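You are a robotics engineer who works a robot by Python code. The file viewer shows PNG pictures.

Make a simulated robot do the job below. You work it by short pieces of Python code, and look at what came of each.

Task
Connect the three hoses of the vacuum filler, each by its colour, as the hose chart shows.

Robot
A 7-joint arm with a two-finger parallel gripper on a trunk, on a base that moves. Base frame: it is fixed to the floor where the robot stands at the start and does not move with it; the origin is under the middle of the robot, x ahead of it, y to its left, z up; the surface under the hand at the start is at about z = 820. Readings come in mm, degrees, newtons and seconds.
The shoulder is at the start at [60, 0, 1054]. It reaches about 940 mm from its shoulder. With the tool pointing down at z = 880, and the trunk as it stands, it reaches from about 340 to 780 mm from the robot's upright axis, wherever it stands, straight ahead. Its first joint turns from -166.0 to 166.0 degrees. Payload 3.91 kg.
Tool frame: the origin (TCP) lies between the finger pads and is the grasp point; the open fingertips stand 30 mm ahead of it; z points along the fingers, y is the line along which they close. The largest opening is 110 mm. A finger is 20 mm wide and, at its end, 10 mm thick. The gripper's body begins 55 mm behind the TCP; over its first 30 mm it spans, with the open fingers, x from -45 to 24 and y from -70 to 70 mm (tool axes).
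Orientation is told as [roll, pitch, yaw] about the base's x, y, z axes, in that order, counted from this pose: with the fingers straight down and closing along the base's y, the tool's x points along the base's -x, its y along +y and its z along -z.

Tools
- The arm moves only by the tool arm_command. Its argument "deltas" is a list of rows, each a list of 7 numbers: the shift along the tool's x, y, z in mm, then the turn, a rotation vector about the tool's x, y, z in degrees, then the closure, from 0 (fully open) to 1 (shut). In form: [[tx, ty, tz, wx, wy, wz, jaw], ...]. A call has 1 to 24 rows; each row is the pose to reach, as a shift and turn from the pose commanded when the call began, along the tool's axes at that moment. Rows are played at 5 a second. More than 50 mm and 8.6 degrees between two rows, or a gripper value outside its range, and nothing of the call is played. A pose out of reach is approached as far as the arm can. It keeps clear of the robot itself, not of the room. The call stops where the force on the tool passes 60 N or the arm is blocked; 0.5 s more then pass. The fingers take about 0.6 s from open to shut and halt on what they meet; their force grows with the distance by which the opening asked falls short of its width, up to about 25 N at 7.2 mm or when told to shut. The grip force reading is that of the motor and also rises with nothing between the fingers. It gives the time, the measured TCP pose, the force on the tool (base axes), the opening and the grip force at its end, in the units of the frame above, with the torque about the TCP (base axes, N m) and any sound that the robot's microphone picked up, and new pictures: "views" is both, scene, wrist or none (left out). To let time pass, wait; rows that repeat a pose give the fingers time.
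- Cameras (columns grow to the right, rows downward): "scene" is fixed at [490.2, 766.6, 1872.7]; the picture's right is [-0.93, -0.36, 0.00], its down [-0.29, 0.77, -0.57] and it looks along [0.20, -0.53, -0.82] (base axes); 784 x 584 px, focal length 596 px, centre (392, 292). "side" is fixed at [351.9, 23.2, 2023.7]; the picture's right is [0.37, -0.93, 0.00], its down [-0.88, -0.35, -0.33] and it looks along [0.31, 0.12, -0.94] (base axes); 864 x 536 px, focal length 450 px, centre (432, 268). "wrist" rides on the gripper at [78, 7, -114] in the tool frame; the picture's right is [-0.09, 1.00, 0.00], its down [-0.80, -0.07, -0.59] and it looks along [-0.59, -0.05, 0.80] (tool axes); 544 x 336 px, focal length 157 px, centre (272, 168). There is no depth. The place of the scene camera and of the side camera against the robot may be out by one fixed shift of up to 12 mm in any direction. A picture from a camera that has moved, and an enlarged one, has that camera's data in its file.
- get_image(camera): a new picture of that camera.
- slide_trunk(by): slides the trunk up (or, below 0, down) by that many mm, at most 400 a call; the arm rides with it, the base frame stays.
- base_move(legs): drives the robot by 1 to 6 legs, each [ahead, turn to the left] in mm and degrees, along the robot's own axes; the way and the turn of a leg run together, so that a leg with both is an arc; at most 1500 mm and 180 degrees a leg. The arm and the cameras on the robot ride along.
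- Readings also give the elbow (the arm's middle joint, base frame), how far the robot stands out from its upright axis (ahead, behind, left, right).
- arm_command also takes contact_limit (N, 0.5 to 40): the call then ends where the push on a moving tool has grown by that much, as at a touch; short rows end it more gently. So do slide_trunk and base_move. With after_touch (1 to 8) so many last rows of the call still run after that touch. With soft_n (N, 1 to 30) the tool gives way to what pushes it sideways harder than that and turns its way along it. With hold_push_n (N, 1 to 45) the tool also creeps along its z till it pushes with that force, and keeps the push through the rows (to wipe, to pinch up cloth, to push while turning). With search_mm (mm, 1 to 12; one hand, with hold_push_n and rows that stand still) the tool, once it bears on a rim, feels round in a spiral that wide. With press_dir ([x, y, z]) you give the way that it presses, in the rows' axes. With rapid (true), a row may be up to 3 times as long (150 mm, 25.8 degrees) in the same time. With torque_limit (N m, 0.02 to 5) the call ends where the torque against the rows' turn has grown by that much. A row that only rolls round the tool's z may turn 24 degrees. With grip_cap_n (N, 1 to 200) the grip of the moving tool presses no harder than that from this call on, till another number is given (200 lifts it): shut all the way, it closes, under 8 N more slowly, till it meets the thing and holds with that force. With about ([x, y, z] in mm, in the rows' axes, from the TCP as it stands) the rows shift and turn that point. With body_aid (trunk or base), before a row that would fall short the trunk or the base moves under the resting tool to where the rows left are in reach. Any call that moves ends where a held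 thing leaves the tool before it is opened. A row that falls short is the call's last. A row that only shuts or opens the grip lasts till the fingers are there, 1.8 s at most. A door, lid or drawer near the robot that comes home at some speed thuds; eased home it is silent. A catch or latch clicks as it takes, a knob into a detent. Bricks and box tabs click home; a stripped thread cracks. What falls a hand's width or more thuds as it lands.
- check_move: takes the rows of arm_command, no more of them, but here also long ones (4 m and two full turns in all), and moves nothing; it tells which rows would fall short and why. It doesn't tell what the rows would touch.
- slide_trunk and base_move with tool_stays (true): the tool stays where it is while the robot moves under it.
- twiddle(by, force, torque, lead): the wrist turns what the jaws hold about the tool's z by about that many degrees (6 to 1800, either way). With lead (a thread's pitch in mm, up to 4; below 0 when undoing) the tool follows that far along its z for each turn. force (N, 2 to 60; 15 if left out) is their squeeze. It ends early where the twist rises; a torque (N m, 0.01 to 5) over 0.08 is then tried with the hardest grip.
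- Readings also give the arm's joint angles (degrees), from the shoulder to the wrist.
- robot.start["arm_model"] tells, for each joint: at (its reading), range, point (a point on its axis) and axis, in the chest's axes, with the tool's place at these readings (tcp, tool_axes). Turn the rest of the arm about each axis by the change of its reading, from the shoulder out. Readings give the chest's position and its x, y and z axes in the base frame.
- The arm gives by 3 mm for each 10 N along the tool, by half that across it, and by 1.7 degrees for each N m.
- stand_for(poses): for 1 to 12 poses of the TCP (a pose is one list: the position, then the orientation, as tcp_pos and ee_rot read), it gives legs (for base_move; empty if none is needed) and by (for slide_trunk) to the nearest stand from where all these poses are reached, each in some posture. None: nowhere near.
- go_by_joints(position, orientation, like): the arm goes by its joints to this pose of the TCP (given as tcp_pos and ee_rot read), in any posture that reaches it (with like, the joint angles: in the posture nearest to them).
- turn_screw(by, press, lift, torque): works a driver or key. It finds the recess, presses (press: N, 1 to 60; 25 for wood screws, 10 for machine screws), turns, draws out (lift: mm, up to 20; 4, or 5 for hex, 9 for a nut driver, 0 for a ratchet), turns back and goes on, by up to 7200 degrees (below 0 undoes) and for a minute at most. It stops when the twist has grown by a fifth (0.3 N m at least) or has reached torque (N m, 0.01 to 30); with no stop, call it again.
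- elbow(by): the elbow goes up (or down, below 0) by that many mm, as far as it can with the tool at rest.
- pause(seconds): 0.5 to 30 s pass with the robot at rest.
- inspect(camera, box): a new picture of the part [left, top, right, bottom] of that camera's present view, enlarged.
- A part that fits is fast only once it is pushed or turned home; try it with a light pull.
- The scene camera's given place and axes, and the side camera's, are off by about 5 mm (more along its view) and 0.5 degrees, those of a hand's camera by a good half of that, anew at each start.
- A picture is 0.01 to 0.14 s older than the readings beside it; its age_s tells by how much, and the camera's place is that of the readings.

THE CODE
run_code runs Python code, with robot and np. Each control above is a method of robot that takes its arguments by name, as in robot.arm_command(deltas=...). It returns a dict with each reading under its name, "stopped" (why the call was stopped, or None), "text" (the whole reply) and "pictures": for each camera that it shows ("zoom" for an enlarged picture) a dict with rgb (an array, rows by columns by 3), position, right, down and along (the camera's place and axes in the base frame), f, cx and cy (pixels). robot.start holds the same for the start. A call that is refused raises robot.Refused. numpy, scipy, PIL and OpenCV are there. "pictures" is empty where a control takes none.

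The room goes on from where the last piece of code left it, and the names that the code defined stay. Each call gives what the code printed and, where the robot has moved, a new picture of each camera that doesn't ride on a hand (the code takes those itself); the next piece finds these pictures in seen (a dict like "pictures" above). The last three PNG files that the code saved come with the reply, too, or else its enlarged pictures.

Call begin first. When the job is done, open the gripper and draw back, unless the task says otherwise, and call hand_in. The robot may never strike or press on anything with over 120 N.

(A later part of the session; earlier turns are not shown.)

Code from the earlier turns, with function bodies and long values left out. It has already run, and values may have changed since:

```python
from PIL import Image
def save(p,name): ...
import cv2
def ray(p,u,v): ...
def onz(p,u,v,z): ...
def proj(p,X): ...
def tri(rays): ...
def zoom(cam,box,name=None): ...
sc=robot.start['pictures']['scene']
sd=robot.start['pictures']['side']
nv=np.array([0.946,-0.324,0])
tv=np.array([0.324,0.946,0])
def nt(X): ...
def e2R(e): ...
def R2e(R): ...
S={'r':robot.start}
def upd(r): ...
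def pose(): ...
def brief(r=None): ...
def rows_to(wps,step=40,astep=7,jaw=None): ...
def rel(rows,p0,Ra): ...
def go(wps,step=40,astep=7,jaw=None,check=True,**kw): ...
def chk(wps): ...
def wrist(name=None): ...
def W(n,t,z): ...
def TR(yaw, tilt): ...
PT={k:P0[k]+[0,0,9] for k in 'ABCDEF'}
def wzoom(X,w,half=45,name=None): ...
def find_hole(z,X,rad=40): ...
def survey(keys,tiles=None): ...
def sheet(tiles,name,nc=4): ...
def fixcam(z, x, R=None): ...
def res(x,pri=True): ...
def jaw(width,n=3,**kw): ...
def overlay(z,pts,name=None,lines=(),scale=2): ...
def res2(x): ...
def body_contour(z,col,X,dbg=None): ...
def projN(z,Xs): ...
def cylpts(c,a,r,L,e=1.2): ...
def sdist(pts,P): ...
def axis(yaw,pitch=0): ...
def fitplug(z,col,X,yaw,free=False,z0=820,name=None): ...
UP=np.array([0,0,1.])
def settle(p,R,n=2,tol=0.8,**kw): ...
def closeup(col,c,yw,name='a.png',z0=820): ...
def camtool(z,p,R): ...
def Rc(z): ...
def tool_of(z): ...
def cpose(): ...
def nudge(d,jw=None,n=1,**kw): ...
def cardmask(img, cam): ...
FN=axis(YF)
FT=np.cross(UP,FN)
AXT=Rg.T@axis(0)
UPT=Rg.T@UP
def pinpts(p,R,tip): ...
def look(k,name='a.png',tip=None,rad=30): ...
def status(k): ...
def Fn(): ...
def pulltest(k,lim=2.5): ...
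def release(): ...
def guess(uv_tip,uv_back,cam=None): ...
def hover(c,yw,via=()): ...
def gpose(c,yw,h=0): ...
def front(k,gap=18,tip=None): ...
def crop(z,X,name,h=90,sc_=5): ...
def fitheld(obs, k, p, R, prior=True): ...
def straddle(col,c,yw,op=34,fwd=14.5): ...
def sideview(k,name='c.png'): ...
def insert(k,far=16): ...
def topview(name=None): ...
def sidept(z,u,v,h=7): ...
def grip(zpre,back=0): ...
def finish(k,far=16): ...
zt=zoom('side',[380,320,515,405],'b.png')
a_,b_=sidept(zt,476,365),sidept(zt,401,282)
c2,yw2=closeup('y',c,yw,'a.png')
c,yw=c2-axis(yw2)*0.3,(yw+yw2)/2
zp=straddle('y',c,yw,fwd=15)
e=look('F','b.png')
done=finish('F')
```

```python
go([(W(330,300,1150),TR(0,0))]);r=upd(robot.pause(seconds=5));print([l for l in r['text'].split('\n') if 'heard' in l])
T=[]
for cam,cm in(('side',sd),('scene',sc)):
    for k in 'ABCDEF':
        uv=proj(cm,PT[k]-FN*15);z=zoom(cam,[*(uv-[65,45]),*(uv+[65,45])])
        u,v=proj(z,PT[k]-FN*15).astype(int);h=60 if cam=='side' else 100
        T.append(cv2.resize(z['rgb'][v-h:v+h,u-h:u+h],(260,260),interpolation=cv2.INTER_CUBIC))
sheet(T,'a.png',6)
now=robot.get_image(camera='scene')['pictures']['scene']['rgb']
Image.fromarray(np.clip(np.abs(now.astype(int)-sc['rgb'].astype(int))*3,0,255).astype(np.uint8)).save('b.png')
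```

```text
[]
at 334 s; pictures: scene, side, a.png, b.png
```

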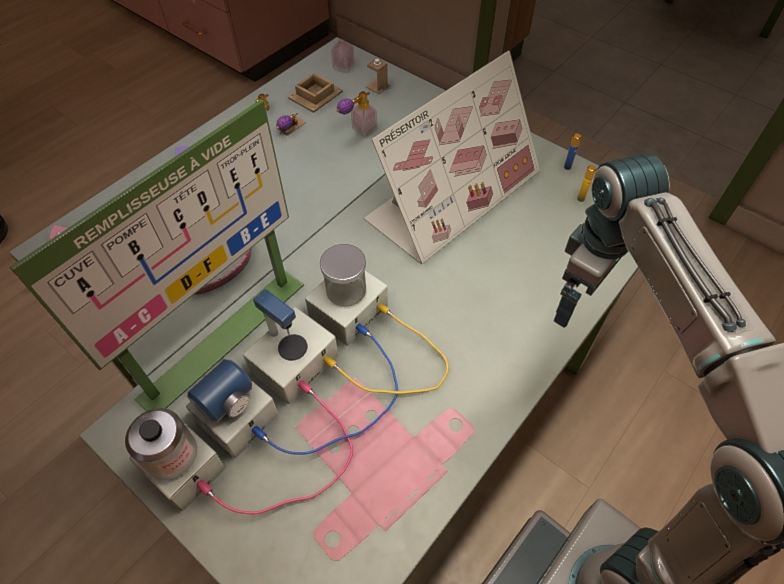

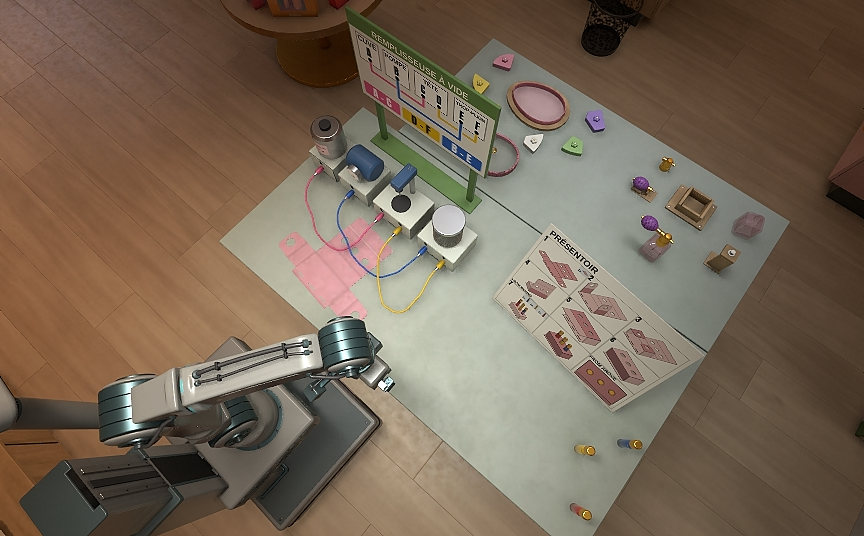

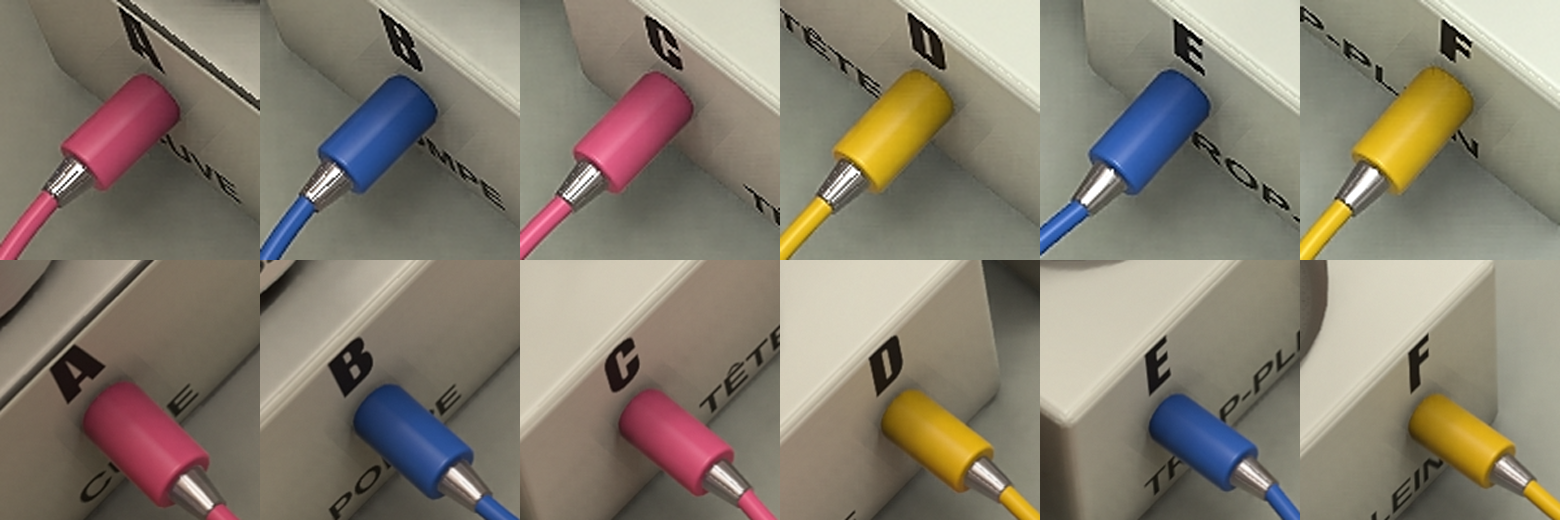

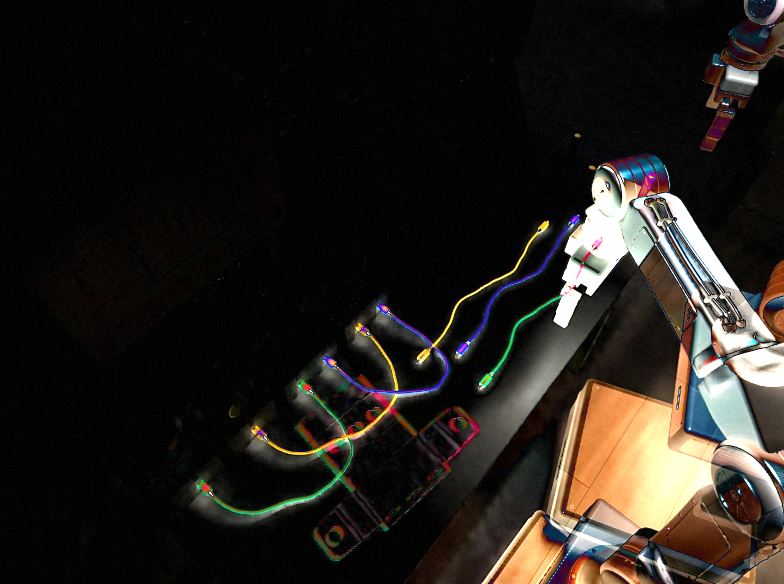

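Request:
hand_in()

```text
Handed in.
```

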